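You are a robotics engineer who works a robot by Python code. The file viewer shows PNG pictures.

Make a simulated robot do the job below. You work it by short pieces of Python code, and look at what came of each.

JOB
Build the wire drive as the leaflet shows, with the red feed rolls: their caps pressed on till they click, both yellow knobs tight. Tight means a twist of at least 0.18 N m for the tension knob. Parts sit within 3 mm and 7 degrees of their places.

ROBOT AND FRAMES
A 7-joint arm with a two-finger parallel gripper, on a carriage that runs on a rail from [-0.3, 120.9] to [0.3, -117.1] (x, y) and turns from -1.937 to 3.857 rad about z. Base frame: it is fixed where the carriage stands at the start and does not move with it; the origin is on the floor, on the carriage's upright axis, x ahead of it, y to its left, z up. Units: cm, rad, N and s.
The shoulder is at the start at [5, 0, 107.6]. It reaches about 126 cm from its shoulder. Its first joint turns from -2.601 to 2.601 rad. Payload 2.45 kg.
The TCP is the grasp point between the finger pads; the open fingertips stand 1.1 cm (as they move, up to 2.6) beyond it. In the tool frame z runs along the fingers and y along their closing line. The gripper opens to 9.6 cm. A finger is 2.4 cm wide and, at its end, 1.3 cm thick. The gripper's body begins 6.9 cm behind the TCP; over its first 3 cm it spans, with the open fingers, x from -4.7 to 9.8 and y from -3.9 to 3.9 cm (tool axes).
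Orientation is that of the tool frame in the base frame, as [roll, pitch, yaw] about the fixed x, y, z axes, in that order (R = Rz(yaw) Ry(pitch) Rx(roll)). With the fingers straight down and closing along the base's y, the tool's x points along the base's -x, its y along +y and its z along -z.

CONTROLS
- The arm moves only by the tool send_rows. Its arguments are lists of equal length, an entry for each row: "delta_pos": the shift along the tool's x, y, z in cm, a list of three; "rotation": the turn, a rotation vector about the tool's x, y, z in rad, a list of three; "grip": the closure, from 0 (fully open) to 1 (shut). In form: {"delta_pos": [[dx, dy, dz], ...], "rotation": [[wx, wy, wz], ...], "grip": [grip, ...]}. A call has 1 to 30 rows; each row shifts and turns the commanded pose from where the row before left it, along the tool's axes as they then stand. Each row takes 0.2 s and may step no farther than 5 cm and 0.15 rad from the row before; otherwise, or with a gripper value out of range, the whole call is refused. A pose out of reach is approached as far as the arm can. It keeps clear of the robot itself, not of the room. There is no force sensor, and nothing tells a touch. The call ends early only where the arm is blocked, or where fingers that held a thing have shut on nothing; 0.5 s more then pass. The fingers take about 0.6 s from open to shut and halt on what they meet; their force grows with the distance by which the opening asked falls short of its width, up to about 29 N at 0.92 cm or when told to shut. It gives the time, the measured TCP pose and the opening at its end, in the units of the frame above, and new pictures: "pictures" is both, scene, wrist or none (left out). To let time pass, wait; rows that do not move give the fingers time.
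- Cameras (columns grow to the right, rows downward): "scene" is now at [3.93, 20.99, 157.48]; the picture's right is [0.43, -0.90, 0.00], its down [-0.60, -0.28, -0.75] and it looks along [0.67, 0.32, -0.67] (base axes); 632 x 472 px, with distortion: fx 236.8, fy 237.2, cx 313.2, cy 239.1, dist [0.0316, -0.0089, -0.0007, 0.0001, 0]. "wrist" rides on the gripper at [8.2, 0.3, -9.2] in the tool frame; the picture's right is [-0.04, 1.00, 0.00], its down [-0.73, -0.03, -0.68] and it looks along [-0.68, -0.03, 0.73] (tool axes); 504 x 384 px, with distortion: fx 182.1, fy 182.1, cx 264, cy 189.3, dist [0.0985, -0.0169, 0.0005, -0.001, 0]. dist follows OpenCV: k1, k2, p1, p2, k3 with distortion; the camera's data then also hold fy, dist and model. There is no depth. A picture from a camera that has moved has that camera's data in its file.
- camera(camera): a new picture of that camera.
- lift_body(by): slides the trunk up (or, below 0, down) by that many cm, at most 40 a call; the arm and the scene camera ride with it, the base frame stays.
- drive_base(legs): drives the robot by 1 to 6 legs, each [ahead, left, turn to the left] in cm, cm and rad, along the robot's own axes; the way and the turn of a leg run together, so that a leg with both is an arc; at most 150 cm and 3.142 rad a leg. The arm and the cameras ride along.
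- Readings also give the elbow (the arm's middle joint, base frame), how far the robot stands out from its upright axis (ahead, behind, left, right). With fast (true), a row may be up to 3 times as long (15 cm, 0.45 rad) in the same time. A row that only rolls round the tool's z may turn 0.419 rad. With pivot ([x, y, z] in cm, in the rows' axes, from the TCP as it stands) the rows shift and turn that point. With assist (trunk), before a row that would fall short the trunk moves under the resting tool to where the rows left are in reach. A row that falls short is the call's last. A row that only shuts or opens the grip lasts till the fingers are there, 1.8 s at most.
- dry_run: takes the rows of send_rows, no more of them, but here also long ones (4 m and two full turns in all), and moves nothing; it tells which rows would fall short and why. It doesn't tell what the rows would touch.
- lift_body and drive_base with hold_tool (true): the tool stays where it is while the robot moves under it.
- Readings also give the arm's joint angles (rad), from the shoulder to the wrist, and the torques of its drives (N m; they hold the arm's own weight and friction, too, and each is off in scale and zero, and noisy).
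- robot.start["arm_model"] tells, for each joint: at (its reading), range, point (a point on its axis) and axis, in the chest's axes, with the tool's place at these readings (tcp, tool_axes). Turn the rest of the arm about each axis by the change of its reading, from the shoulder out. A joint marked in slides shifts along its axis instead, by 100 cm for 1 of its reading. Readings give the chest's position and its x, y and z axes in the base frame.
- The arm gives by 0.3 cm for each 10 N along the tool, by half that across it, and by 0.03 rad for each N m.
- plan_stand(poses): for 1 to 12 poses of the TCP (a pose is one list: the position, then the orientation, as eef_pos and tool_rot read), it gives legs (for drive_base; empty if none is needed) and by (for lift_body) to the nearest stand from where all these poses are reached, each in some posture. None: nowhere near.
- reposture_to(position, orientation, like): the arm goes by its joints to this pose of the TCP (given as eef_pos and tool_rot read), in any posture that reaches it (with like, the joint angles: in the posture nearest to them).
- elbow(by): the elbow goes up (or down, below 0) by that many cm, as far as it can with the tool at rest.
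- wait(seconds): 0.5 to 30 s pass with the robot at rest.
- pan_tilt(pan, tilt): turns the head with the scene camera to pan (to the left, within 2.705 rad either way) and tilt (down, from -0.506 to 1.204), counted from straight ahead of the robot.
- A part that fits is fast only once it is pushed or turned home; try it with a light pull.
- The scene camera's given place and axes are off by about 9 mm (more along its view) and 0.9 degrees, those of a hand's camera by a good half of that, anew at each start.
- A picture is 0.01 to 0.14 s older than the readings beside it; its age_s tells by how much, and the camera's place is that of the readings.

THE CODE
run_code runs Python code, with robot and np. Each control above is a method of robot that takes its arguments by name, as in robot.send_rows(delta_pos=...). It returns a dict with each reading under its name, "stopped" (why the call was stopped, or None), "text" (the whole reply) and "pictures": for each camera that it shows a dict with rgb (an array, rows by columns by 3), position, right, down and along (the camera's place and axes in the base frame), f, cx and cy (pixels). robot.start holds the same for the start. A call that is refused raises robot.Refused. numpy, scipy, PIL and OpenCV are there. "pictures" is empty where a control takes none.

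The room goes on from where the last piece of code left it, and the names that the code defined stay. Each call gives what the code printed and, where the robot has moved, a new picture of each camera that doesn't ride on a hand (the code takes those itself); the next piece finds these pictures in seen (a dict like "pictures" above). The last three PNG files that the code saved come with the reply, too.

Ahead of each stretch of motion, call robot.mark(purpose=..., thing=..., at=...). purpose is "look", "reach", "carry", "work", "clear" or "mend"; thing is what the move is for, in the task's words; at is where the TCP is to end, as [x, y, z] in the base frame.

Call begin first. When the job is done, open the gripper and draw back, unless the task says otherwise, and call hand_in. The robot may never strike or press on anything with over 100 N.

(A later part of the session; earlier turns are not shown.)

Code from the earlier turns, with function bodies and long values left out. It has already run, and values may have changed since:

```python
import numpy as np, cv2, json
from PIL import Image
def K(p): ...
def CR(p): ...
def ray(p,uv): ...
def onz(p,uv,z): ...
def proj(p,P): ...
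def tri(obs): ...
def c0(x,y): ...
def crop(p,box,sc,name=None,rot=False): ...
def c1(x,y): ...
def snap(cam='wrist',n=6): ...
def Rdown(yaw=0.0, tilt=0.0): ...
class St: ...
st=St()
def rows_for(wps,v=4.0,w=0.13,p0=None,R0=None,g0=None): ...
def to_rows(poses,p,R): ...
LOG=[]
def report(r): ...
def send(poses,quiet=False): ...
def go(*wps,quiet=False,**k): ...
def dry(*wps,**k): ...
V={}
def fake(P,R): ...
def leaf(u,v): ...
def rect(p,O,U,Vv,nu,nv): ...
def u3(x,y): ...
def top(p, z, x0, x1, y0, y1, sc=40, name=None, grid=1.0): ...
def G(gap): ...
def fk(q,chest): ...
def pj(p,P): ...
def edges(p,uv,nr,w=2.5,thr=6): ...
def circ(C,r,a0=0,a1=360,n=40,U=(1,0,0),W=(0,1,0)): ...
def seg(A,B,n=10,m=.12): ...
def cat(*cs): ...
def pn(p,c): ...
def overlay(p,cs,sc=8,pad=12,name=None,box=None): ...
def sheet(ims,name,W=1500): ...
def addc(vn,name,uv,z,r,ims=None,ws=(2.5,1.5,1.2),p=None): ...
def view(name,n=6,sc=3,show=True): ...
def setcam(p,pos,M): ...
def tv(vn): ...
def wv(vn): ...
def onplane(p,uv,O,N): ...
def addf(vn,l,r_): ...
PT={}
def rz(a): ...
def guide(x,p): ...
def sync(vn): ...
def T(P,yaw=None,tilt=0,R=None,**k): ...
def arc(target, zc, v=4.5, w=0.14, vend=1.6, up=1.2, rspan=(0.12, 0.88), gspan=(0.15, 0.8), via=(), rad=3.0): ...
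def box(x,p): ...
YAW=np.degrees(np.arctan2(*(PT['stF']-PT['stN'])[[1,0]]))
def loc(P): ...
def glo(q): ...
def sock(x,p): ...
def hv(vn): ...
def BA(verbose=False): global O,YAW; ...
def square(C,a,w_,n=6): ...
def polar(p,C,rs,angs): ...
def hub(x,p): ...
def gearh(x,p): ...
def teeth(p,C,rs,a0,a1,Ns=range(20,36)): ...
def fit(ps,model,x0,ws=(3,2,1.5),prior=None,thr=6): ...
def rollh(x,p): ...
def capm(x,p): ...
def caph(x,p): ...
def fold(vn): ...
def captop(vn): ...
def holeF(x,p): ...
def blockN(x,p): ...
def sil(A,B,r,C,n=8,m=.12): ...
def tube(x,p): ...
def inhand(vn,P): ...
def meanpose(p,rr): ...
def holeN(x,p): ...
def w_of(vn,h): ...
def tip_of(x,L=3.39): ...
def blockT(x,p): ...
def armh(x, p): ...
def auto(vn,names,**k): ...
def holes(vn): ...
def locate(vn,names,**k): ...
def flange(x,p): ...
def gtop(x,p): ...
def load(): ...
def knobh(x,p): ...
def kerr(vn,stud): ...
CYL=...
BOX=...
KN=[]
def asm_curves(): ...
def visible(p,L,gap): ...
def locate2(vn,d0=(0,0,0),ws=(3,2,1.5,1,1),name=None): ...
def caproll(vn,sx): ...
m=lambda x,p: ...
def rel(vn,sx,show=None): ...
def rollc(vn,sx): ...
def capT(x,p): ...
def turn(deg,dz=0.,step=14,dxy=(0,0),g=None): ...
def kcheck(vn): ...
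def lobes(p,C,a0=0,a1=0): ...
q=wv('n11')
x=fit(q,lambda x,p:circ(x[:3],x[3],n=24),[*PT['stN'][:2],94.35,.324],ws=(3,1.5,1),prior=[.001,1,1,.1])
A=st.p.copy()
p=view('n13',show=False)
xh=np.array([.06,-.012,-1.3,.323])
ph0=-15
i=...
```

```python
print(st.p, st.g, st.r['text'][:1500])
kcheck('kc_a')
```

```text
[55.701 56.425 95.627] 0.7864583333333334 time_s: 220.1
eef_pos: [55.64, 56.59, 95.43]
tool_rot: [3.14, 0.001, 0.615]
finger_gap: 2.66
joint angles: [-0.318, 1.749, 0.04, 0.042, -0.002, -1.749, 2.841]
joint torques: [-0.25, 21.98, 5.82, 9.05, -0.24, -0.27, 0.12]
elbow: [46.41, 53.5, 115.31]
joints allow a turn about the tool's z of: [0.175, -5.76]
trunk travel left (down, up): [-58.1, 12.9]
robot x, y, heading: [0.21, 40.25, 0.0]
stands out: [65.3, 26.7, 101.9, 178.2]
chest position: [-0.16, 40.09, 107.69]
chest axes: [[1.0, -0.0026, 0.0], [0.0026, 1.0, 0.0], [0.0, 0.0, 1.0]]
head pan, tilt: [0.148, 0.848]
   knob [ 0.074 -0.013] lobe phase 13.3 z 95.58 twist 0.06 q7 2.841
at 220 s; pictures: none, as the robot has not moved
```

```python
robot.mark(purpose='work',thing='yellow tension knob (near stud)',at=[float(v) for v in st.p])
go(dict(g=G(3.6)),quiet=True)
turn(-330,step=23.6)
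go(dict(g=G(2.05)))
kcheck('kc_b')
for i in range(6):
    turn(55,-.1*55/360)
    ph=kcheck('kc_c%d'%i)
    d=(ph-13.3+15)%30-15
    if st.r['joint torques'][6]-.06>.2 or abs(d)>5: break
```

```text
t 224.3 cmd [55.701 56.425 95.627] err [-0.211  0.105 -0.127] rot err [ 0.002 -0.002  0.001] gap 3.62 stop None
   q [-0.318, 1.749, 0.04, 0.042, 0.0, -1.749, -2.913] tau [-0.35, 21.75, 5.76, 9.29, -0.13, -0.16, 0.05]
t 225.1 cmd [55.701 56.425 95.627] err [-0.211  0.115 -0.127] rot err [ 0.002 -0.002  0.001] gap 2.66 stop None
   q [-0.318, 1.749, 0.04, 0.042, 0.0, -1.749, -2.915] tau [-0.41, 21.54, 5.53, 8.89, -0.32, -0.14, 0.07]
   knob [ 0.037 -0.015] lobe phase 13.6 z 95.58 twist 0.01 q7 -2.915
t 226.5 cmd [55.701 56.425 95.612] err [-0.191  0.145 -0.122] rot err [ 0.003 -0.001  0.001] gap 2.66 stop None
   q [-0.316, 1.749, 0.04, 0.042, 0.002, -1.749, -1.955] tau [0.78, 23.62, 5.54, 9.14, -1.03, -0.37, 0.18]
   knob [ 0.039 -0.016] lobe phase -13.2 z 95.57 twist 0.12 q7 -1.955
t 227.9 cmd [55.701 56.425 95.596] err [-0.011  0.205 -0.086] rot err [-0.003 -0.     0.001] gap 2.66 stop None
   q [-0.318, 1.747, 0.04, 0.042, -0.002, -1.749, -0.995] tau [0.28, 21.78, 5.23, 8.08, -1.23, -0.44, 0.13]
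   knob [ 0.033 -0.015] lobe phase -12.2 z 95.54 twist 0.07 q7 -0.995
t 229.3 cmd [55.701 56.425 95.581] err [ 0.019  0.175 -0.081] rot err [ 0.001 -0.001  0.003] gap 2.66 stop None
   q [-0.318, 1.747, 0.04, 0.042, 0.0, -1.747, -0.035] tau [-0.77, 21.22, 3.7, 5.08, -0.22, -0.83, 0.09]
   knob [ 0.038 -0.014] lobe phase -13.5 z 95.51 twist 0.03 q7 -0.035
t 230.7 cmd [55.701 56.425 95.566] err [-0.181  0.045 -0.036] rot err [-0.    -0.005 -0.003] gap 2.66 stop None
   q [-0.318, 1.747, 0.04, 0.04, -0.002, -1.744, 0.93] tau [-0.78, 21.33, 3.96, 4.78, -0.08, -0.99, 0.1]
   knob [ 0.046 -0.011] lobe phase -13.7 z 95.51 twist 0.04 q7 0.93
t 232.1 cmd [55.701 56.425 95.55 ] err [-0.211  0.035 -0.03 ] rot err [-0.004 -0.005 -0.003] gap 2.66 stop None
   q [-0.318, 1.747, 0.04, 0.04, -0.005, -1.745, 1.887] tau [-0.53, 21.23, 3.79, 5.15, -0.02, -1.0, 0.13]
   knob [ 0.048 -0.008] lobe phase -13.7 z 95.54 twist 0.07 q7 1.887
t 234.0 cmd [55.701 56.425 95.535] err [-0.061 -0.085 -0.125] rot err [-0.003 -0.001  0.001] gap 2.66 stop None
   q [-0.319, 1.747, 0.04, 0.042, -0.005, -1.749, 2.845] tau [-0.33, 26.22, 6.88, 10.94, -0.4, -0.13, 0.05]
   knob [ 0.046 -0.011] lobe phase 13.3 z 95.48 twist -0.01 q7 2.845
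at 234 s; pictures: scene
```

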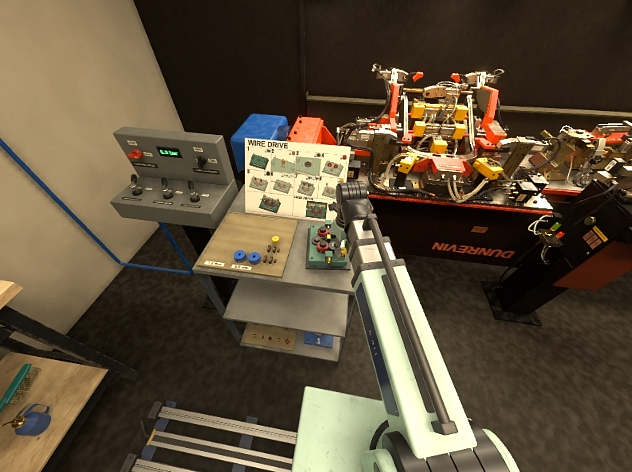

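```python
view('kc_d',sc=3)
print({k:np.round(loc(v),2) for k,v in PT.items()})
```

```text
  mean-cmd [-0.067  0.059 -0.056] [-3.09  -1.914  1.322]
{'knob2': array([ 1.89, 17.99, 88.45]), 'A1s': array([10.54, 22.02, 88.83]), 'A2p': array([11.94, 33.11, 88.83]), 'scrF': array([ 7.79,  3.77, 89.62]), 'cap1': array([ 0.11, 29.49, 87.72]), 'cap2': array([ 0.62, 33.64, 87.73]), 'red1': array([-5.75, 35.06, 88.67]), 'red2': array([-5.08, 40.41, 88.67]), 'axN': array([-3.61,  0.  , 92.65]), 'axF': array([ 3.61, -0.  , 92.64]), 'pvN': array([-1.39, -6.67, 92.5 ]), 'pvF': array([ 1.42, -6.67, 92.5 ]), 'stF': array([ 7.42, -6.67, 93.3 ]), 'sq': array([-0.  ,  2.21, 91.42]), 'A1p': array([11.29, 27.96, 88.84]), 'stN': array([-7.4 , -6.67, 93.3 ]), 'A2s': array([12.7 , 39.06, 88.83]), 'gear': array([ 4.13, 39.96, 88.26]), 'blue2': array([-6.41, 29.7 , 88.67]), 'scrN': array([-7.82,  3.76, 89.63]), 'blue1': array([-7.08, 24.35, 88.66]), 'knob1': array([-14.04,   7.7 ,  87.55]), 'capF': array([ 3.61,  0.  , 93.02]), 'capN': array([-3.68, -0.  , 93.15])}
at 234 s; pictures: kc_d.png
```

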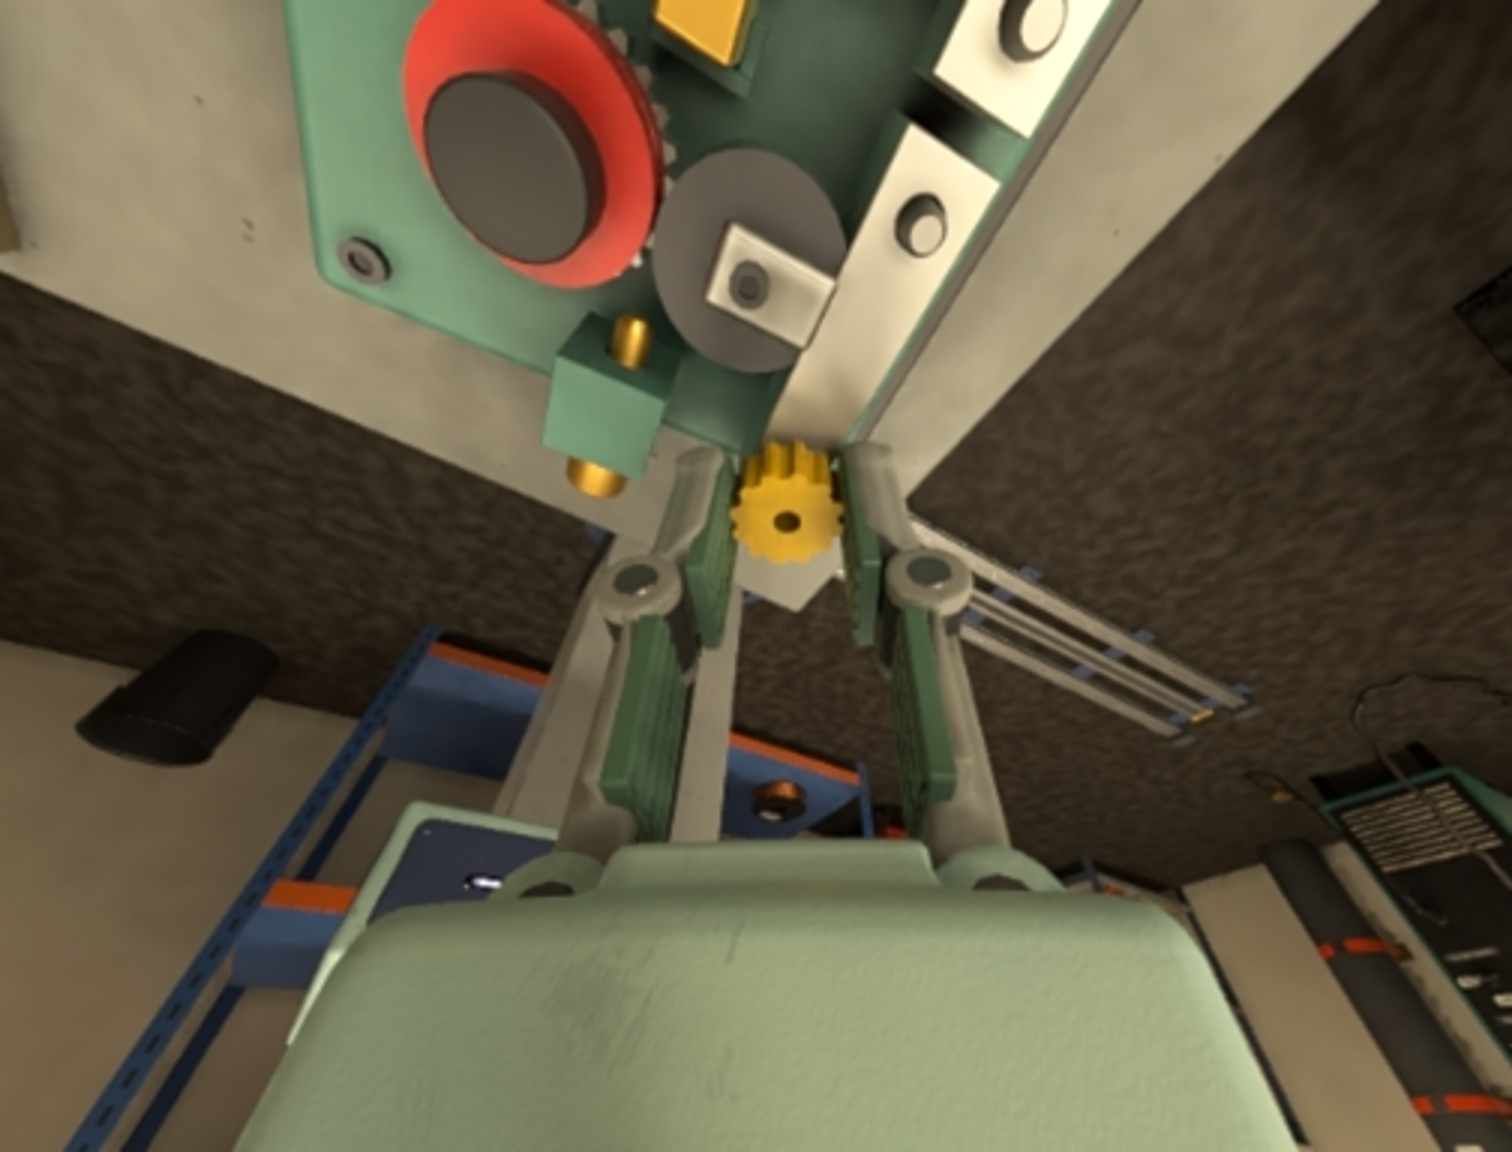

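```python
print([k for k in V.keys()][-30:])
ims=[]
for n in ['kc_a','kc_b','kc_c5','kc_d']:
    ims.append(np.array(crop(V[n],(232,135,294,200),6)))
    locate2(n,(.1,-.1,.05))
    print(V[n]['P0'])
sheet(ims,'cmp.png')
for l in LOG[-32:]:
    r=l[3];print(round(r['time_s'],1),np.round(l[0],3),r['eef_pos'],r['finger_gap'],r['joint angles'][6],r['joint torques'])
```

```text
['n0', 'n1', 'n2', 'n3', 'n4', 'n5', 'n6', 'n7', 'n80', 'n90', 'n100', 'n101', 'n11', 'n12', 'n13', 'n140', 'n141', 'n142', 'n143', 'n144', 'n145', 'kc_a', 'kc_b', 'kc_c0', 'kc_c1', 'kc_c2', 'kc_c3', 'kc_c4', 'kc_c5', 'kc_d']
kc_a P [55.691 56.491 95.587] loc [-7.396 -6.66  95.34 ] d [ 0.077 -0.087  0.003] [-1.043 -0.88  -0.975] n 141 res 0.30
[55.613 56.578 95.584]
kc_b P [55.682 56.427 95.626] loc [-7.412 -6.723 95.379] d [ 0.143 -0.126  0.047] [-0.408 -0.299 -1.52 ] n 152 res 0.27
[55.539 56.553 95.579]
kc_c5 P [55.672 56.479 95.514] loc [-7.415 -6.669 95.267] d [ 0.038 -0.005  0.035] [-1.153 -1.516 -1.819] n 140 res 0.32
[55.634 56.484 95.479]
kc_d P [55.671 56.48  95.51 ] loc [-7.417 -6.669 95.263] d [ 0.036 -0.005  0.031] [-1.225 -1.5   -1.828] n 141 res 0.32
[55.634 56.484 95.479]
189.1 [47.25  69.929 89.214] [47.22, 70.0, 89.17] 3.86 -0.867 [-0.23, 20.64, 1.99, 3.97, -0.17, -0.14, 0.06]
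189.8 [47.205 69.909 89.214] [47.37, 69.97, 89.05] 2.65 -0.869 [-0.23, 20.77, 1.95, 3.82, -0.23, -0.19, 0.03]
193.3 [55.782 56.481 97.566] [55.72, 56.62, 97.53] 2.65 -2.742 [-0.31, 21.66, 6.63, 10.33, -0.25, -0.08, 0.13]
194.1 [55.78  56.511 97.166] [55.69, 56.42, 97.3] 2.65 -2.744 [-0.04, 21.58, 6.38, 9.9, -0.16, -0.1, 0.0]
195.1 [55.808 56.44  97.166] [55.63, 56.54, 97.09] 2.65 -2.74 [0.01, 21.77, 6.38, 9.9, -0.09, -0.12, 0.03]
196.1 [55.801 56.475 96.574] [55.7, 56.52, 96.55] 2.65 -2.74 [-0.35, 21.42, 8.0, 12.4, 0.03, 0.4, 0.02]
196.8 [55.801 56.475 96.174] [55.56, 56.41, 96.05] 2.65 -2.74 [-0.82, 21.36, 6.91, 10.96, -0.06, 0.37, 0.08]
197.5 [55.801 56.475 95.774] [55.66, 56.57, 95.75] 2.65 -2.74 [-0.22, 19.16, 7.42, 11.56, 0.03, 0.66, -0.02]
199.5 [55.731 56.475 95.734] [55.68, 56.59, 95.72] 2.65 -1.173 [-0.76, 18.2, 5.2, 8.42, -0.15, -0.02, 0.16]
201.5 [55.731 56.475 95.697] [55.62, 56.52, 95.7] 2.65 0.394 [-0.35, 18.7, 7.15, 11.88, -0.1, 0.58, 0.15]
202.9 [55.701 56.475 95.676] [55.61, 56.51, 95.68] 2.65 1.272 [-0.92, 18.29, 5.82, 9.02, 0.16, 0.16, 0.15]
204.3 [55.701 56.475 95.657] [55.6, 56.5, 95.67] 2.65 2.058 [-0.49, 17.91, 3.62, 5.11, 0.1, -0.43, 0.13]
205.7 [55.701 56.475 95.639] [55.58, 56.51, 95.65] 2.65 2.843 [-0.35, 17.88, 5.7, 8.78, 0.08, 0.08, 0.13]
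206.6 [55.701 56.475 95.739] [55.69, 56.57, 95.52] 3.62 2.845 [-0.15, 22.37, 5.68, 8.7, -0.18, -0.19, 0.03]
210.0 [55.701 56.475 95.739] [55.55, 56.67, 95.55] 3.62 -2.913 [-0.49, 22.22, 5.62, 8.79, -0.14, -0.15, 0.02]
210.9 [55.701 56.425 95.769] [55.59, 56.51, 95.7] 2.66 -2.915 [0.01, 21.52, 5.4, 9.59, -0.04, -0.21, 0.05]
211.5 [55.701 56.425 96.019] [55.59, 56.5, 95.7] 2.66 -2.915 [0.09, 25.03, 4.0, 6.24, -0.28, -0.81, 0.02]
212.9 [55.701 56.425 95.703] [55.59, 56.52, 95.68] 2.66 -1.958 [-0.57, 19.87, 3.24, 4.04, 0.02, -0.81, 0.15]
214.4 [55.701 56.425 95.688] [55.6, 56.52, 95.66] 2.66 -0.998 [-0.39, 21.05, 3.44, 4.54, -0.67, -0.92, 0.14]
215.9 [55.701 56.425 95.673] [55.62, 56.51, 95.65] 2.66 -0.04 [-0.64, 21.93, 5.28, 8.29, -0.13, -0.26, 0.13]
217.3 [55.701 56.425 95.657] [55.66, 56.59, 95.47] 2.66 0.927 [-1.0, 21.38, 4.09, 6.06, -0.07, -0.99, 0.15]
218.7 [55.701 56.425 95.642] [55.64, 56.59, 95.45] 2.66 1.887 [-0.69, 21.15, 3.42, 4.9, 0.05, -0.99, 0.11]
220.1 [55.701 56.425 95.627] [55.64, 56.59, 95.43] 2.66 2.841 [-0.25, 21.98, 5.82, 9.05, -0.24, -0.27, 0.12]
220.9 [55.701 56.425 95.627] [55.64, 56.59, 95.43] 3.62 2.843 [-0.49, 22.2, 5.77, 9.27, -0.15, -0.18, 0.07]
224.3 [55.701 56.425 95.627] [55.49, 56.53, 95.5] 3.62 -2.913 [-0.35, 21.75, 5.76, 9.29, -0.13, -0.16, 0.05]
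225.1 [55.701 56.425 95.627] [55.49, 56.54, 95.5] 2.66 -2.915 [-0.41, 21.54, 5.53, 8.89, -0.32, -0.14, 0.07]
226.5 [55.701 56.425 95.612] [55.51, 56.57, 95.49] 2.66 -1.955 [0.78, 23.62, 5.54, 9.14, -1.03, -0.37, 0.18]
227.9 [55.701 56.425 95.596] [55.69, 56.63, 95.51] 2.66 -0.995 [0.28, 21.78, 5.23, 8.08, -1.23, -0.44, 0.13]
229.3 [55.701 56.425 95.581] [55.72, 56.6, 95.5] 2.66 -0.035 [-0.77, 21.22, 3.7, 5.08, -0.22, -0.83, 0.09]
230.7 [55.701 56.425 95.566] [55.52, 56.47, 95.53] 2.66 0.93 [-0.78, 21.33, 3.96, 4.78, -0.08, -0.99, 0.1]
232.1 [55.701 56.425 95.55 ] [55.49, 56.46, 95.52] 2.66 1.887 [-0.53, 21.23, 3.79, 5.15, -0.02, -1.0, 0.13]
234.0 [55.701 56.425 95.535] [55.64, 56.34, 95.41] 2.66 2.845 [-0.33, 26.22, 6.88, 10.94, -0.4, -0.13, 0.05]
at 234 s; pictures: cmp.png
```

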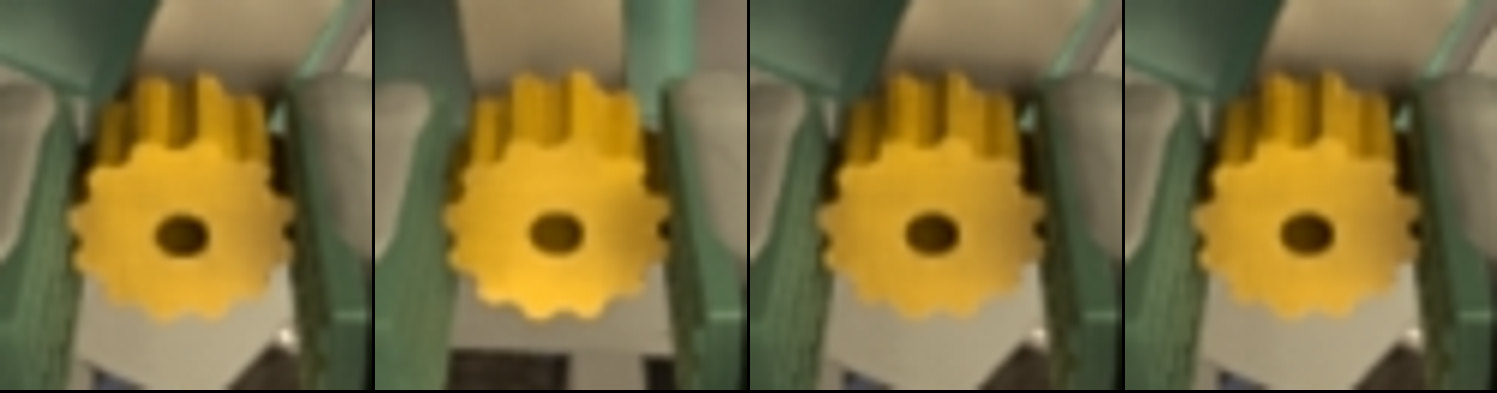

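```python
robot.mark(purpose='work',thing='yellow tension knob (near stud)',at=[float(v) for v in st.p])
go(dict(g=G(3.6)),quiet=True)
turn(-330,step=23.6)
go(dict(g=G(2.05)))
p0=kcheck('kc_e')
for i in range(6):
    turn(55,-.1*55/360)
    ph=kcheck('kc_f%d'%i)
    d=(ph-p0+15)%30-15
    if st.r['joint torques'][6]-.06>.18 or abs(d)>6: break
```

```text
t 239.0 cmd [55.701 56.425 95.535] err [-0.081  0.025  0.105] rot err [-0.    -0.003 -0.   ] gap 3.65 stop None
   q [-0.318, 1.749, 0.04, 0.04, -0.003, -1.747, -2.913] tau [-0.66, 21.89, 5.85, 8.66, -0.16, -0.1, 0.02]
t 239.8 cmd [55.701 56.425 95.535] err [-0.081  0.065  0.115] rot err [-0.    -0.003 -0.   ] gap 2.63 stop None
   q [-0.318, 1.749, 0.04, 0.04, -0.002, -1.747, -2.915] tau [0.31, 21.54, 5.22, 8.88, -0.39, -0.18, 0.08]
   knob [-0.012 -0.009] lobe phase 13.1 z 95.62 twist 0.02 q7 -2.915
t 241.2 cmd [55.701 56.425 95.52 ] err [-0.071  0.075  0.11 ] rot err [ 0.002 -0.002  0.004] gap 2.63 stop None
   q [-0.316, 1.749, 0.04, 0.042, 0.0, -1.749, -1.958] tau [1.09, 21.62, 5.51, 8.68, -1.11, -0.36, 0.12]
   knob [-0.011 -0.01 ] lobe phase -12.7 z 95.63 twist 0.06 q7 -1.958
t 242.7 cmd [55.701 56.425 95.505] err [-0.061  0.085  0.115] rot err [-0.004 -0.001  0.008] gap 2.63 stop None
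   q [-0.319, 1.747, 0.04, 0.042, -0.003, -1.749, -1.0] tau [-0.62, 22.0, 5.47, 9.28, -0.38, -0.19, 0.27]
   knob [-0.01  -0.011] lobe phase -11.4 z 95.58 twist 0.21 q7 -1.0
at 243 s; pictures: scene
```

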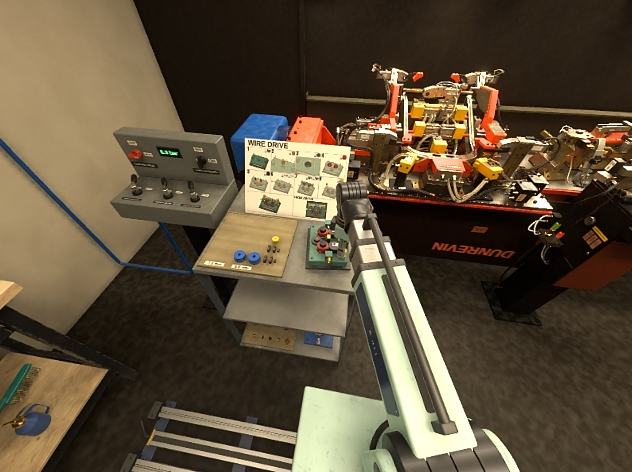

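```python
r=robot.camera(camera='wrist');print([k for k in r.keys()]);print(r['text'][:300])
robot.mark(purpose='work',thing='yellow tension knob (near stud)',at=[float(v) for v in st.p])
turn(12,-.003,step=6,g=1.0)
kcheck('kc_g0')
```

```text
['stopped', 'text', 'taken', 'pictures']
taken
t 243.7 cmd [55.701 56.425 95.502] err [-0.061  0.075  0.118] rot err [ 0.    -0.002  0.011] gap 2.63 stop None
   q [-0.318, 1.749, 0.04, 0.042, -0.002, -1.749, -0.796] tau [0.9, 23.19, 4.2, 5.99, -1.1, -0.81, 0.42]
   knob [-0.009 -0.01 ] lobe phase -10.4 z 95.59 twist 0.36 q7 -0.796
at 244 s; pictures: scene
```

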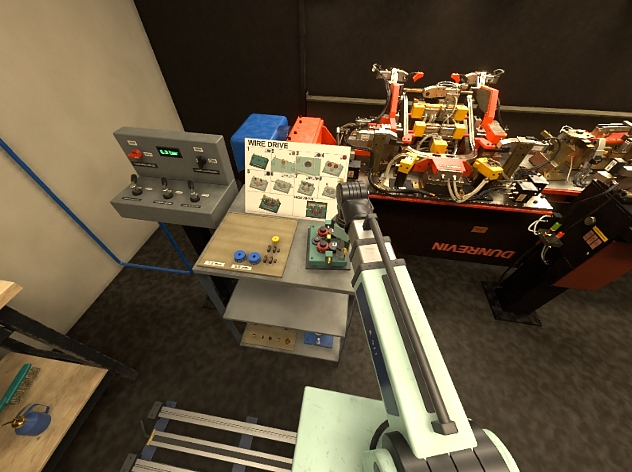

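```python
turn(3,0,step=6,g=1.0)
kcheck('kc_g1')
view('kc_g2',sc=3)
locate2('kc_g2',(.05,-.1,-.05))
```

```text
t 244.3 cmd [55.701 56.425 95.502] err [-0.071  0.045  0.118] rot err [ 0.001 -0.001  0.009] gap 2.63 stop None
   q [-0.316, 1.749, 0.04, 0.04, 0.0, -1.747, -0.744] tau [0.56, 23.58, 4.35, 6.55, -0.91, -0.75, 0.35]
   knob [ 0.013 -0.008] lobe phase -10.0 z 95.6 twist 0.29 q7 -0.744
  mean-cmd [-0.156  0.095  0.103] [ 0.068 -2.272  9.834]
kc_g2 P [55.558 56.454 95.536] loc [-7.532 -6.679 95.289] d [ 0.013 -0.066 -0.069] [-0.029  0.211 -0.054] n 45 res 0.14
at 244 s; pictures: scene, kc_g2.png
```

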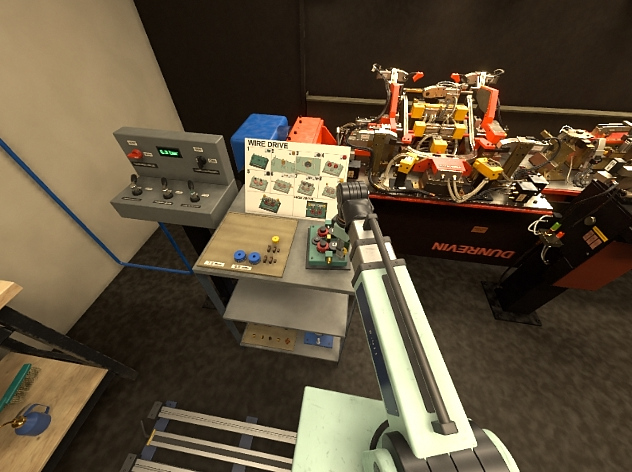

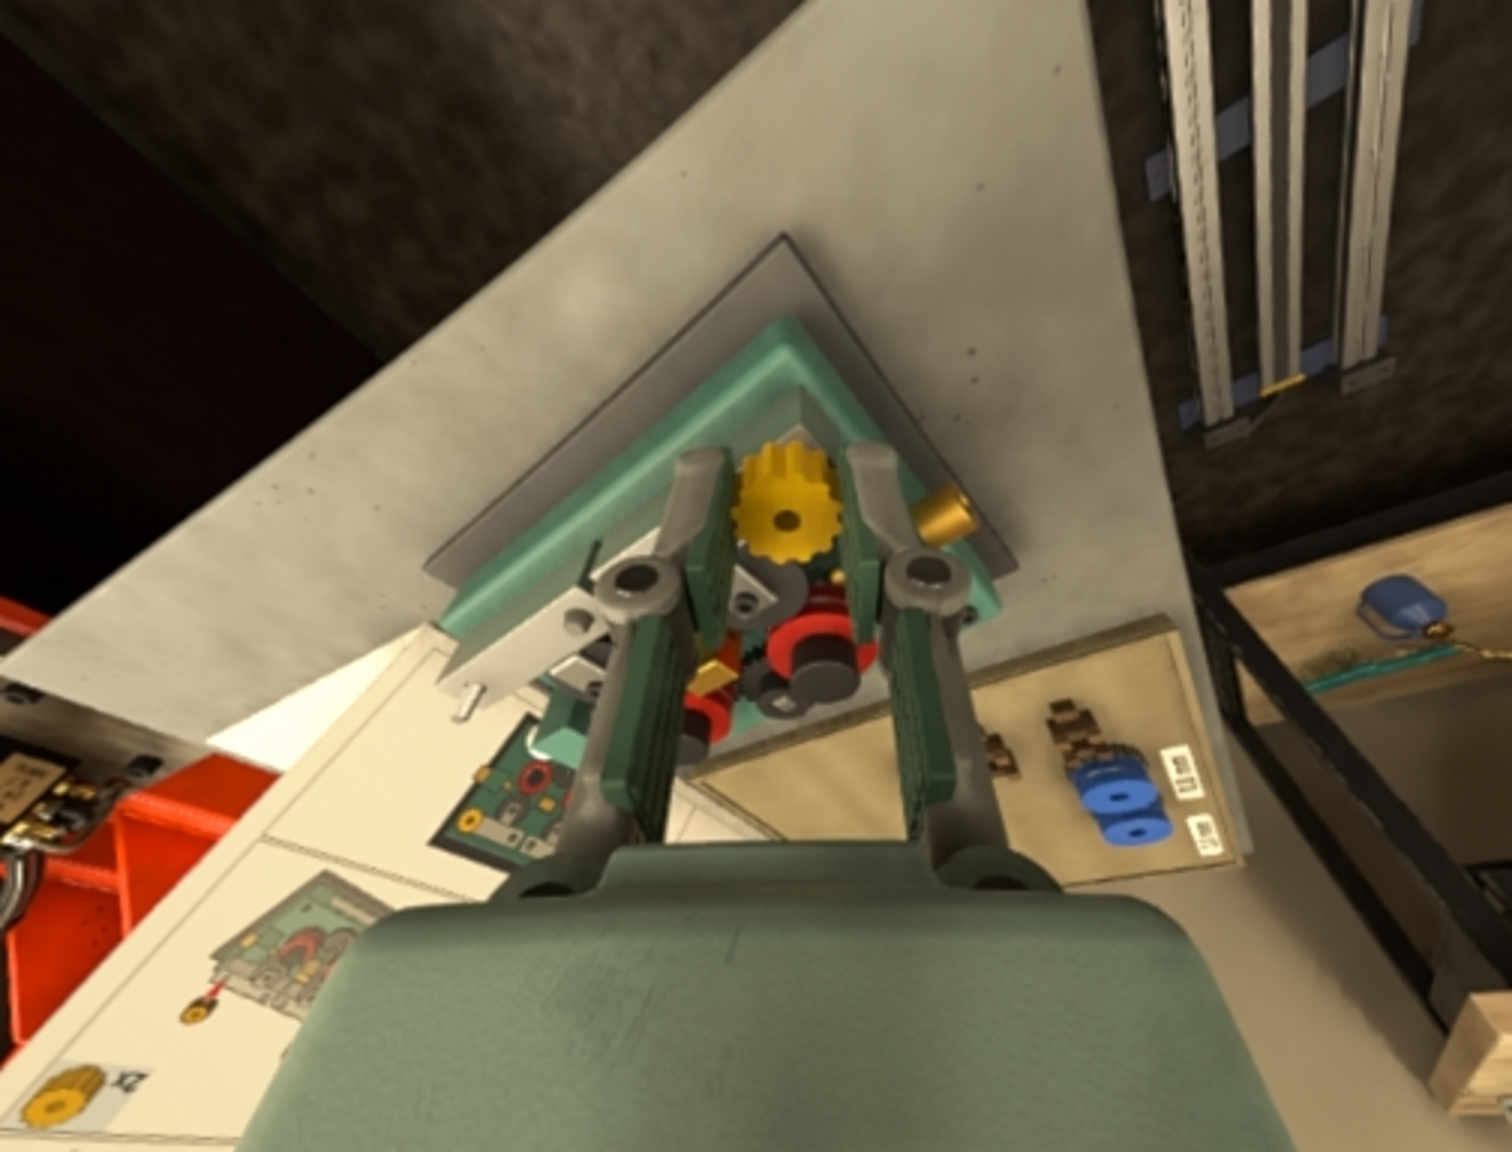

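```python
turn(10,0,step=5,g=1.0)
kcheck('kc_g3');view('kc_g4',show=False)
```

```text
t 245.2 cmd [55.701 56.425 95.502] err [-0.161  0.025  0.118] rot err [ 0.    -0.003  0.009] gap 2.63 stop None
   q [-0.316, 1.749, 0.04, 0.04, 0.0, -1.749, -0.569] tau [-0.04, 23.82, 7.42, 12.41, -0.44, 0.25, 0.54]
   knob [ 0.125 -0.006] lobe phase -3.8 z 95.58 twist 0.48 q7 -0.569
  mean-cmd [-0.172  0.024  0.077] [-0.354 -1.082  8.722]
at 245 s; pictures: scene
```

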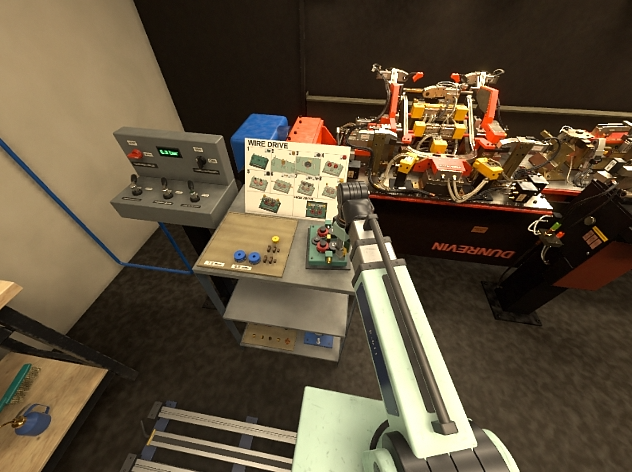

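```python
print(KN)
ims=[np.array(Image.fromarray(V[n]['rgb'])) for n in ['kc_b','kc_c0','kc_c1','kc_c2','kc_c3','kc_c4']]
sheet(ims,'cmp.png',W=1530)
```

```text
[]
at 245 s; pictures: cmp.png
```

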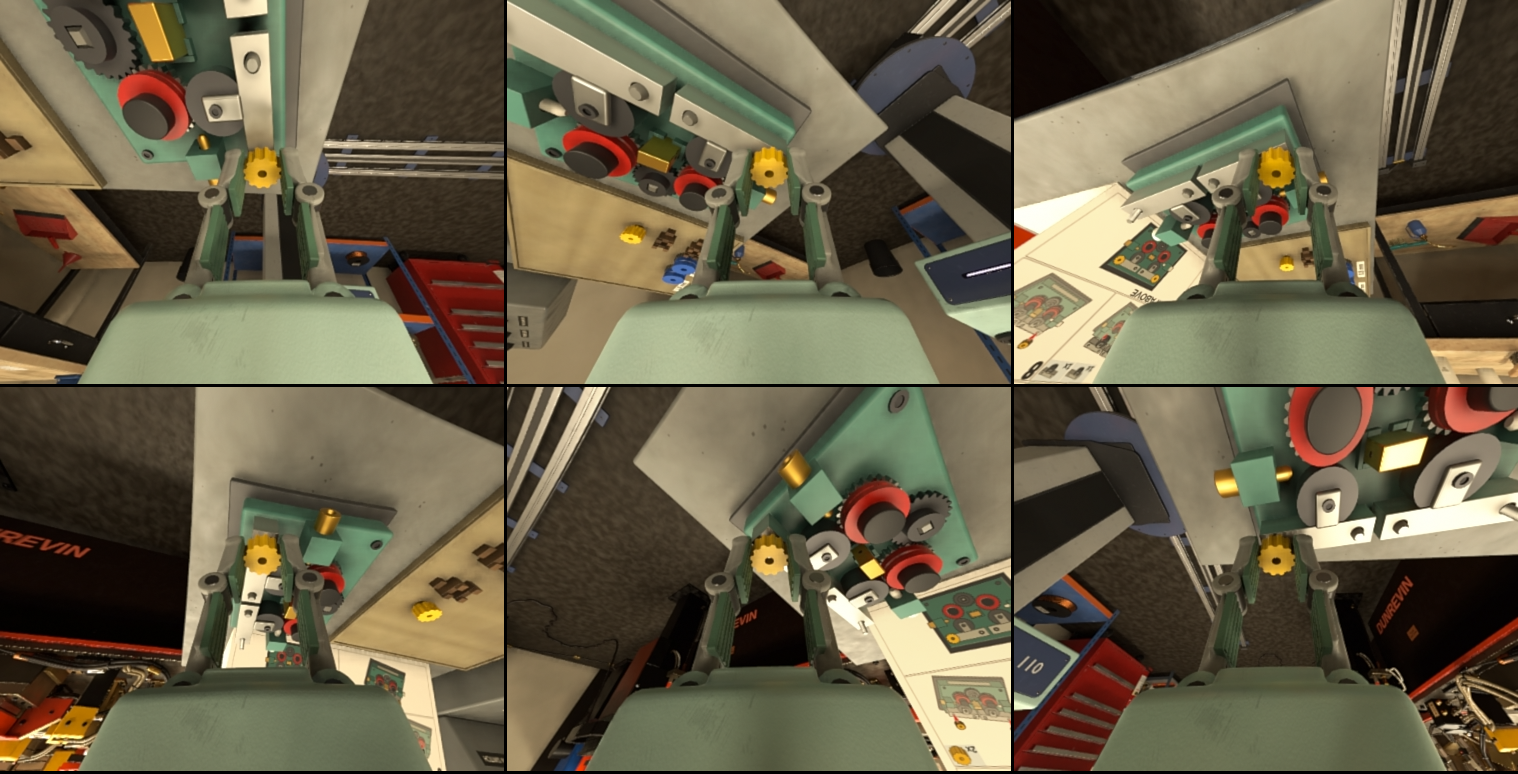

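```python
print(CYL)
ims=[np.array(crop(V['kc_c3'],(325,85,445,210),6)),np.array(crop(V['kc_c0'],(50,120,220,215),4)),np.array(crop(V['kc_g2'],(222,195,298,260),9)),np.array(crop(V['kc_b'],(110,62,196,148),7))]
sheet(ims,'cmp.png',W=1530)
names=['kc_a','kc_b','kc_c0','kc_c3','kc_c4','kc_d','kc_e','kc_f0']
for n in names: locate2(n,(.1,-.1,.0))
ps=[wv(n) for n in names]
for c in ['capN','capF']:
    x=fit(ps if c=='capN' else [wv(n) for n in ['kc_c0','kc_c3','kc_f0']],lambda x,p:circ(x[:3],x[3],n=36),np.r_[PT[c],1.2]);print(c,loc(x[:3]),x[3],fit.res,fit.n)
```

```text
[(3.613, 0, 91.7, 93.03, 1.19), (-3.68, 0, 91.7, 93.15, 1.19), (3.613, 0, 89.5, 91.73, 2.0), (-3.613, 0, 89.5, 91.73, 2.0), (-0.008, 2.21, 90.3, 91.42, 1.1), (3.62, -4.0, 89.5, 91.88, 1.95), (-3.6, -4.0, 89.5, 91.88, 1.95)]
kc_a P [55.69  56.491 95.583] loc [-7.396 -6.66  95.336] d [ 0.077 -0.086 -0.   ] [-0.988 -0.404 -1.062] n 142 res 0.31
kc_b P [55.682 56.427 95.626] loc [-7.412 -6.723 95.379] d [ 0.143 -0.126  0.047] [-0.408 -0.299 -1.52 ] n 152 res 0.27
kc_c0 P [55.635 56.381 95.625] loc [-7.465 -6.762 95.378] d [ 0.082 -0.171  0.052] [-0.338  0.554  0.611] n 209 res 0.17
kc_c3 P [55.652 56.501 95.456] loc [-7.433 -6.645 95.209] d [ 0.119  0.042 -0.054] [ 0.136 -1.846  0.006] n 248 res 0.21
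kc_c4 P [55.629 56.519 95.475] loc [-7.453 -6.624 95.228] d [ 0.118  0.02  -0.069] [-2.083 -0.298  2.873] n 188 res 0.33
kc_d P [55.67  56.481 95.504] loc [-7.418 -6.668 95.257] d [ 0.036 -0.004  0.026] [-1.095 -0.579 -2.092] n 139 res 0.31
kc_e P [55.705 56.435 95.652] loc [-7.389 -6.717 95.405] d [ 0.115 -0.107  0.037] [-0.337 -0.403 -0.774] n 154 res 0.24
kc_f0 P [55.651 56.367 95.634] loc [-7.451 -6.778 95.387] d [ 0.028 -0.174  0.006] [-0.162  0.212  2.515] n 210 res 0.19
capN [-3.669 -0.018 93.16 ] 1.1844236121365943 0.16732327736720426 281
capF [ 3.606 -0.001 93.013] 1.1930338625309385 0.13828872360778716 108
at 245 s; pictures: cmp.png
```

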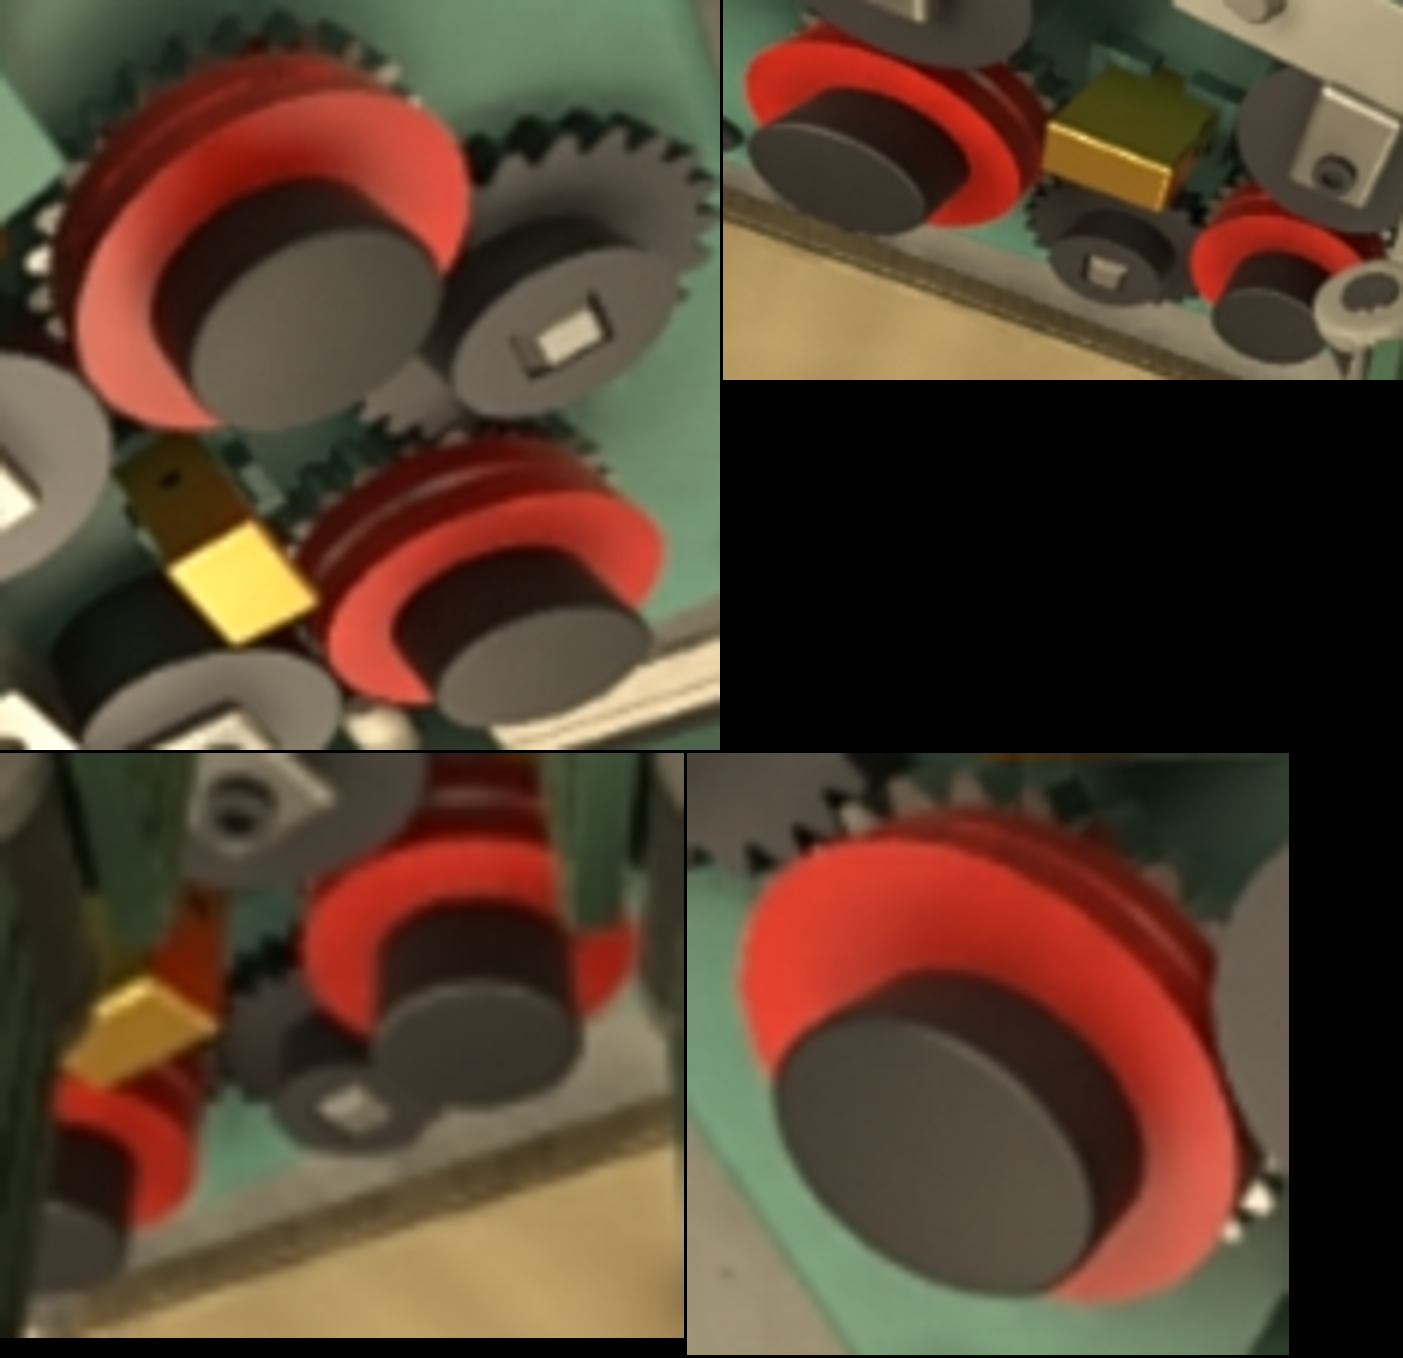

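```python
for l in LOG:
    r=l[3];L=loc(l[0])
    if abs(abs(L[0])-3.6)<.6 and abs(L[1])<.6 and L[2]<98:
        print(round(r['time_s'],1),np.round(L,2),np.round(loc(np.array(r['eef_pos'])),2),'g%.2f'%l[2],r['finger_gap'],r['joint angles'][6],r['joint torques'][:4])
```

```text
55.9 [ 3.67  0.03 97.  ] [ 3.6   0.19 96.82] g1.00 3.98 0.183 [-0.55, 27.37, 5.9, 9.23]
57.3 [ 3.63 -0.01 96.02] [ 3.61  0.01 95.88] g1.00 3.98 0.182 [0.03, 26.79, 6.23, 10.03]
58.6 [ 3.61 -0.01 93.82] [ 3.53  0.11 93.86] g1.00 3.98 0.182 [-0.49, 26.7, 6.52, 10.88]
59.2 [ 3.61 -0.01 93.07] [ 3.53  0.06 93.36] g1.00 3.98 0.183 [-1.72, 22.61, 5.76, 9.95]
60.2 [ 3.61 -0.01 93.37] [ 3.67  0.1  93.4 ] g0.45 5.29 0.183 [-0.36, 25.8, 3.73, 6.19]
69.6 [-3.43 -0.   97.11] [-3.31  0.19 97.11] g1.00 3.99 0.099 [-0.93, 23.6, 6.66, 10.59]
71.0 [-3.44 -0.2  95.85] [-3.37 -0.12 95.82] g1.00 3.99 0.066 [-0.55, 23.63, 6.46, 10.61]
72.3 [-3.46 -0.17 93.75] [-3.44  0.02 93.79] g1.00 3.99 0.066 [0.7, 23.05, 6.89, 11.19]
72.9 [-3.46 -0.17 93.  ] [-3.33  0.12 93.44] g1.00 3.99 0.066 [0.3, 15.83, 4.86, 8.28]
73.8 [-3.46 -0.17 93.35] [-3.21  0.04 93.34] g0.46 5.19 0.066 [-0.18, 22.1, 4.57, 7.18]
82.1 [ 3.69 -0.11 96.4 ] [ 3.81  0.03 96.34] g1.00 2.39 0.105 [-0.36, 25.29, 5.47, 8.39]
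83.6 [ 3.45 -0.17 95.07] [ 3.64 -0.   94.96] g1.00 2.39 0.105 [-0.62, 25.06, 4.34, 6.69]
84.7 [ 3.48 -0.18 94.02] [ 3.6   0.04 94.76] g1.00 2.39 0.103 [0.72, 9.83, 0.53, -0.72]
85.6 [ 3.5  -0.18 95.02] [ 3.6   0.04 94.76] g1.00 2.39 0.103 [0.57, 27.32, 2.93, 3.99]
86.1 [ 3.55 -0.19 95.17] [ 3.61  0.04 94.76] g1.00 2.39 0.103 [0.74, 31.8, 5.51, 8.88]
87.0 [ 3.55 -0.19 95.17] [ 3.55 -0.18 95.12] g0.62 3.55 0.106 [-0.34, 25.69, 4.92, 7.86]
95.3 [-3.27  0.   96.35] [-2.95 -0.18 96.33] g1.00 2.39 0.117 [-0.7, 22.57, 5.84, 9.21]
96.1 [-3.28  0.   95.87] [-3.45  0.02 96.09] g1.00 2.39 0.124 [-0.46, 22.13, 5.62, 8.99]
97.0 [-3.28  0.01 95.05] [-3.21  0.1  94.92] g1.00 2.39 0.122 [-1.54, 21.17, 4.65, 7.49]
98.2 [-3.28  0.01 94.  ] [-3.31 -0.04 94.51] g1.00 2.36 0.122 [-2.91, 7.39, 2.64, 3.55]
99.2 [-3.28  0.01 95.17] [-3.39  0.14 94.95] g1.00 2.36 0.124 [-2.35, 24.02, 5.93, 9.56]
100.0 [-3.28  0.01 95.17] [-3.41  0.3  95.12] g0.69 2.99 0.126 [-0.17, 22.7, 5.63, 8.7]
100.8 [-3.43 -0.02 95.14] [-3.5   0.09 94.91] g0.69 2.95 0.12 [-1.03, 21.9, 5.18, 7.92]
101.5 [-3.46  0.02 95.08] [-3.58  0.07 95.1 ] g1.00 2.36 0.124 [-0.8, 23.45, 5.89, 9.38]
102.5 [-3.46  0.02 96.13] [-3.52  0.06 96.07] g1.00 2.36 0.124 [-0.47, 23.63, 6.3, 9.72]
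103.5 [-3.46  0.02 95.18] [-3.67  0.16 95.22] g1.00 2.36 0.126 [-1.47, 21.9, 5.5, 8.85]
104.8 [-3.46  0.02 94.08] [-3.49  0.07 94.84] g1.00 2.36 0.124 [-1.58, 6.95, 2.25, 2.77]
106.0 [-3.46  0.04 95.21] [-3.66  0.16 95.12] g1.00 2.36 0.126 [-1.99, 22.13, 5.06, 7.74]
108.2 [-3.38  0.03 96.03] [-3.54  0.09 96.04] g1.00 2.36 0.124 [-0.5, 22.22, 6.0, 9.12]
109.3 [-3.53  0.02 95.07] [-3.6   0.09 95.22] g1.00 2.36 0.122 [-0.07, 22.19, 5.17, 8.33]
110.6 [-3.49 -0.01 96.65] [-3.39 -0.08 96.57] g0.69 2.97 0.122 [-0.66, 23.36, 6.68, 10.1]
111.4 [-3.49 -0.01 96.65] [-3.4  -0.08 96.58] g1.00 0.0 0.122 [-0.32, 22.75, 6.05, 9.3]
112.6 [-3.49 -0.01 95.15] [-3.35  0.08 95.74] g1.00 0.0 0.122 [-0.63, 8.63, 1.02, 0.72]
113.7 [-3.49 -0.01 94.63] [-3.35  0.08 95.72] g1.00 0.0 0.122 [-0.54, 0.82, -0.71, -2.99]
115.0 [-3.49 -0.01 96.45] [-3.46 -0.03 96.44] g0.68 3.1 0.122 [-0.14, 23.06, 6.38, 10.04]
116.2 [-3.49 -0.01 94.85] [-3.55 -0.02 94.87] g0.68 3.1 0.122 [-0.69, 23.52, 5.57, 8.12]
117.0 [-3.49 -0.01 94.85] [-3.57  0.02 94.92] g1.00 2.34 0.122 [0.03, 22.88, 5.2, 8.25]
117.7 [-3.49 -0.01 95.18] [-3.57  0.02 94.92] g1.00 2.34 0.122 [-0.47, 28.9, 4.75, 7.47]
118.5 [-3.49 -0.01 95.18] [-3.43 -0.   95.09] g0.66 3.3 0.124 [-0.35, 22.19, 5.63, 9.09]
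at 245 s; pictures: none, as the robot has not moved
```

```python
print(BOX)
KN.append((-7.41,-6.67,91.9,93.92,1.38))
tgt=PT['capN']+[0,0,3.3]
robot.mark(purpose='clear',thing='yellow tension knob (near stud)',at=[float(v) for v in st.p+[0,0,3]])
go(dict(g=G(3.4)),quiet=True)
robot.mark(purpose='reach',thing='cap of the near red feed roll',at=[float(v) for v in PT['capN']+[0,0,1.9]])
send(arc(T(tgt,YAW,g=G(3.4)),99.2,v=3.5,vend=1.2))
view('cr0',sc=3);locate2('cr0',(.05,-.1,0))
print('cap in hand',inhand('cr0',PT['capN']))
```

```text
[(6.635, 9.0, -3.23, -0.88, 89.5, 92.29), (-8.99, -6.62, -3.23, -0.88, 89.5, 92.29), (-0.94, 0.985, -2.645, -1.55, 89.5, 92.48), (0.35, 8.55, -7.66, -5.68, 89.5, 91.88), (-8.5, -0.29, -7.65, -5.67, 89.5, 91.88), (2.9, 4.3, -5.75, -3.3, 91.9, 92.25), (-4.3, -2.9, -5.75, -3.3, 91.9, 92.25), (9, 10.5, -2.85, -1.25, 90.2, 91.8), (-10.5, -9, -2.85, -1.25, 90.2, 91.8)]
t 247.9 cmd [58.526 63.571 96.697] err [-0.036  0.079 -0.047] rot err [-0.006 -0.009 -0.003] gap 3.44 stop None
   q [-0.421, 1.752, 0.066, 0.066, -0.009, -1.747, 0.291] tau [-0.31, 23.57, 5.83, 8.97, -0.07, -0.06, -0.03]
  mean-cmd [-0.136  0.064  0.013] [-6.471 -7.374 -2.812]
cr0 P [58.436 63.628 96.762] loc [-3.763  0.068 96.515] d [ 0.046 -0.007  0.052] [-0.596  0.022 -0.74 ] n 71 res 0.22
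cap in hand [ 0.061 -0.041 -3.366]
at 248 s; pictures: scene, cr0.png
```

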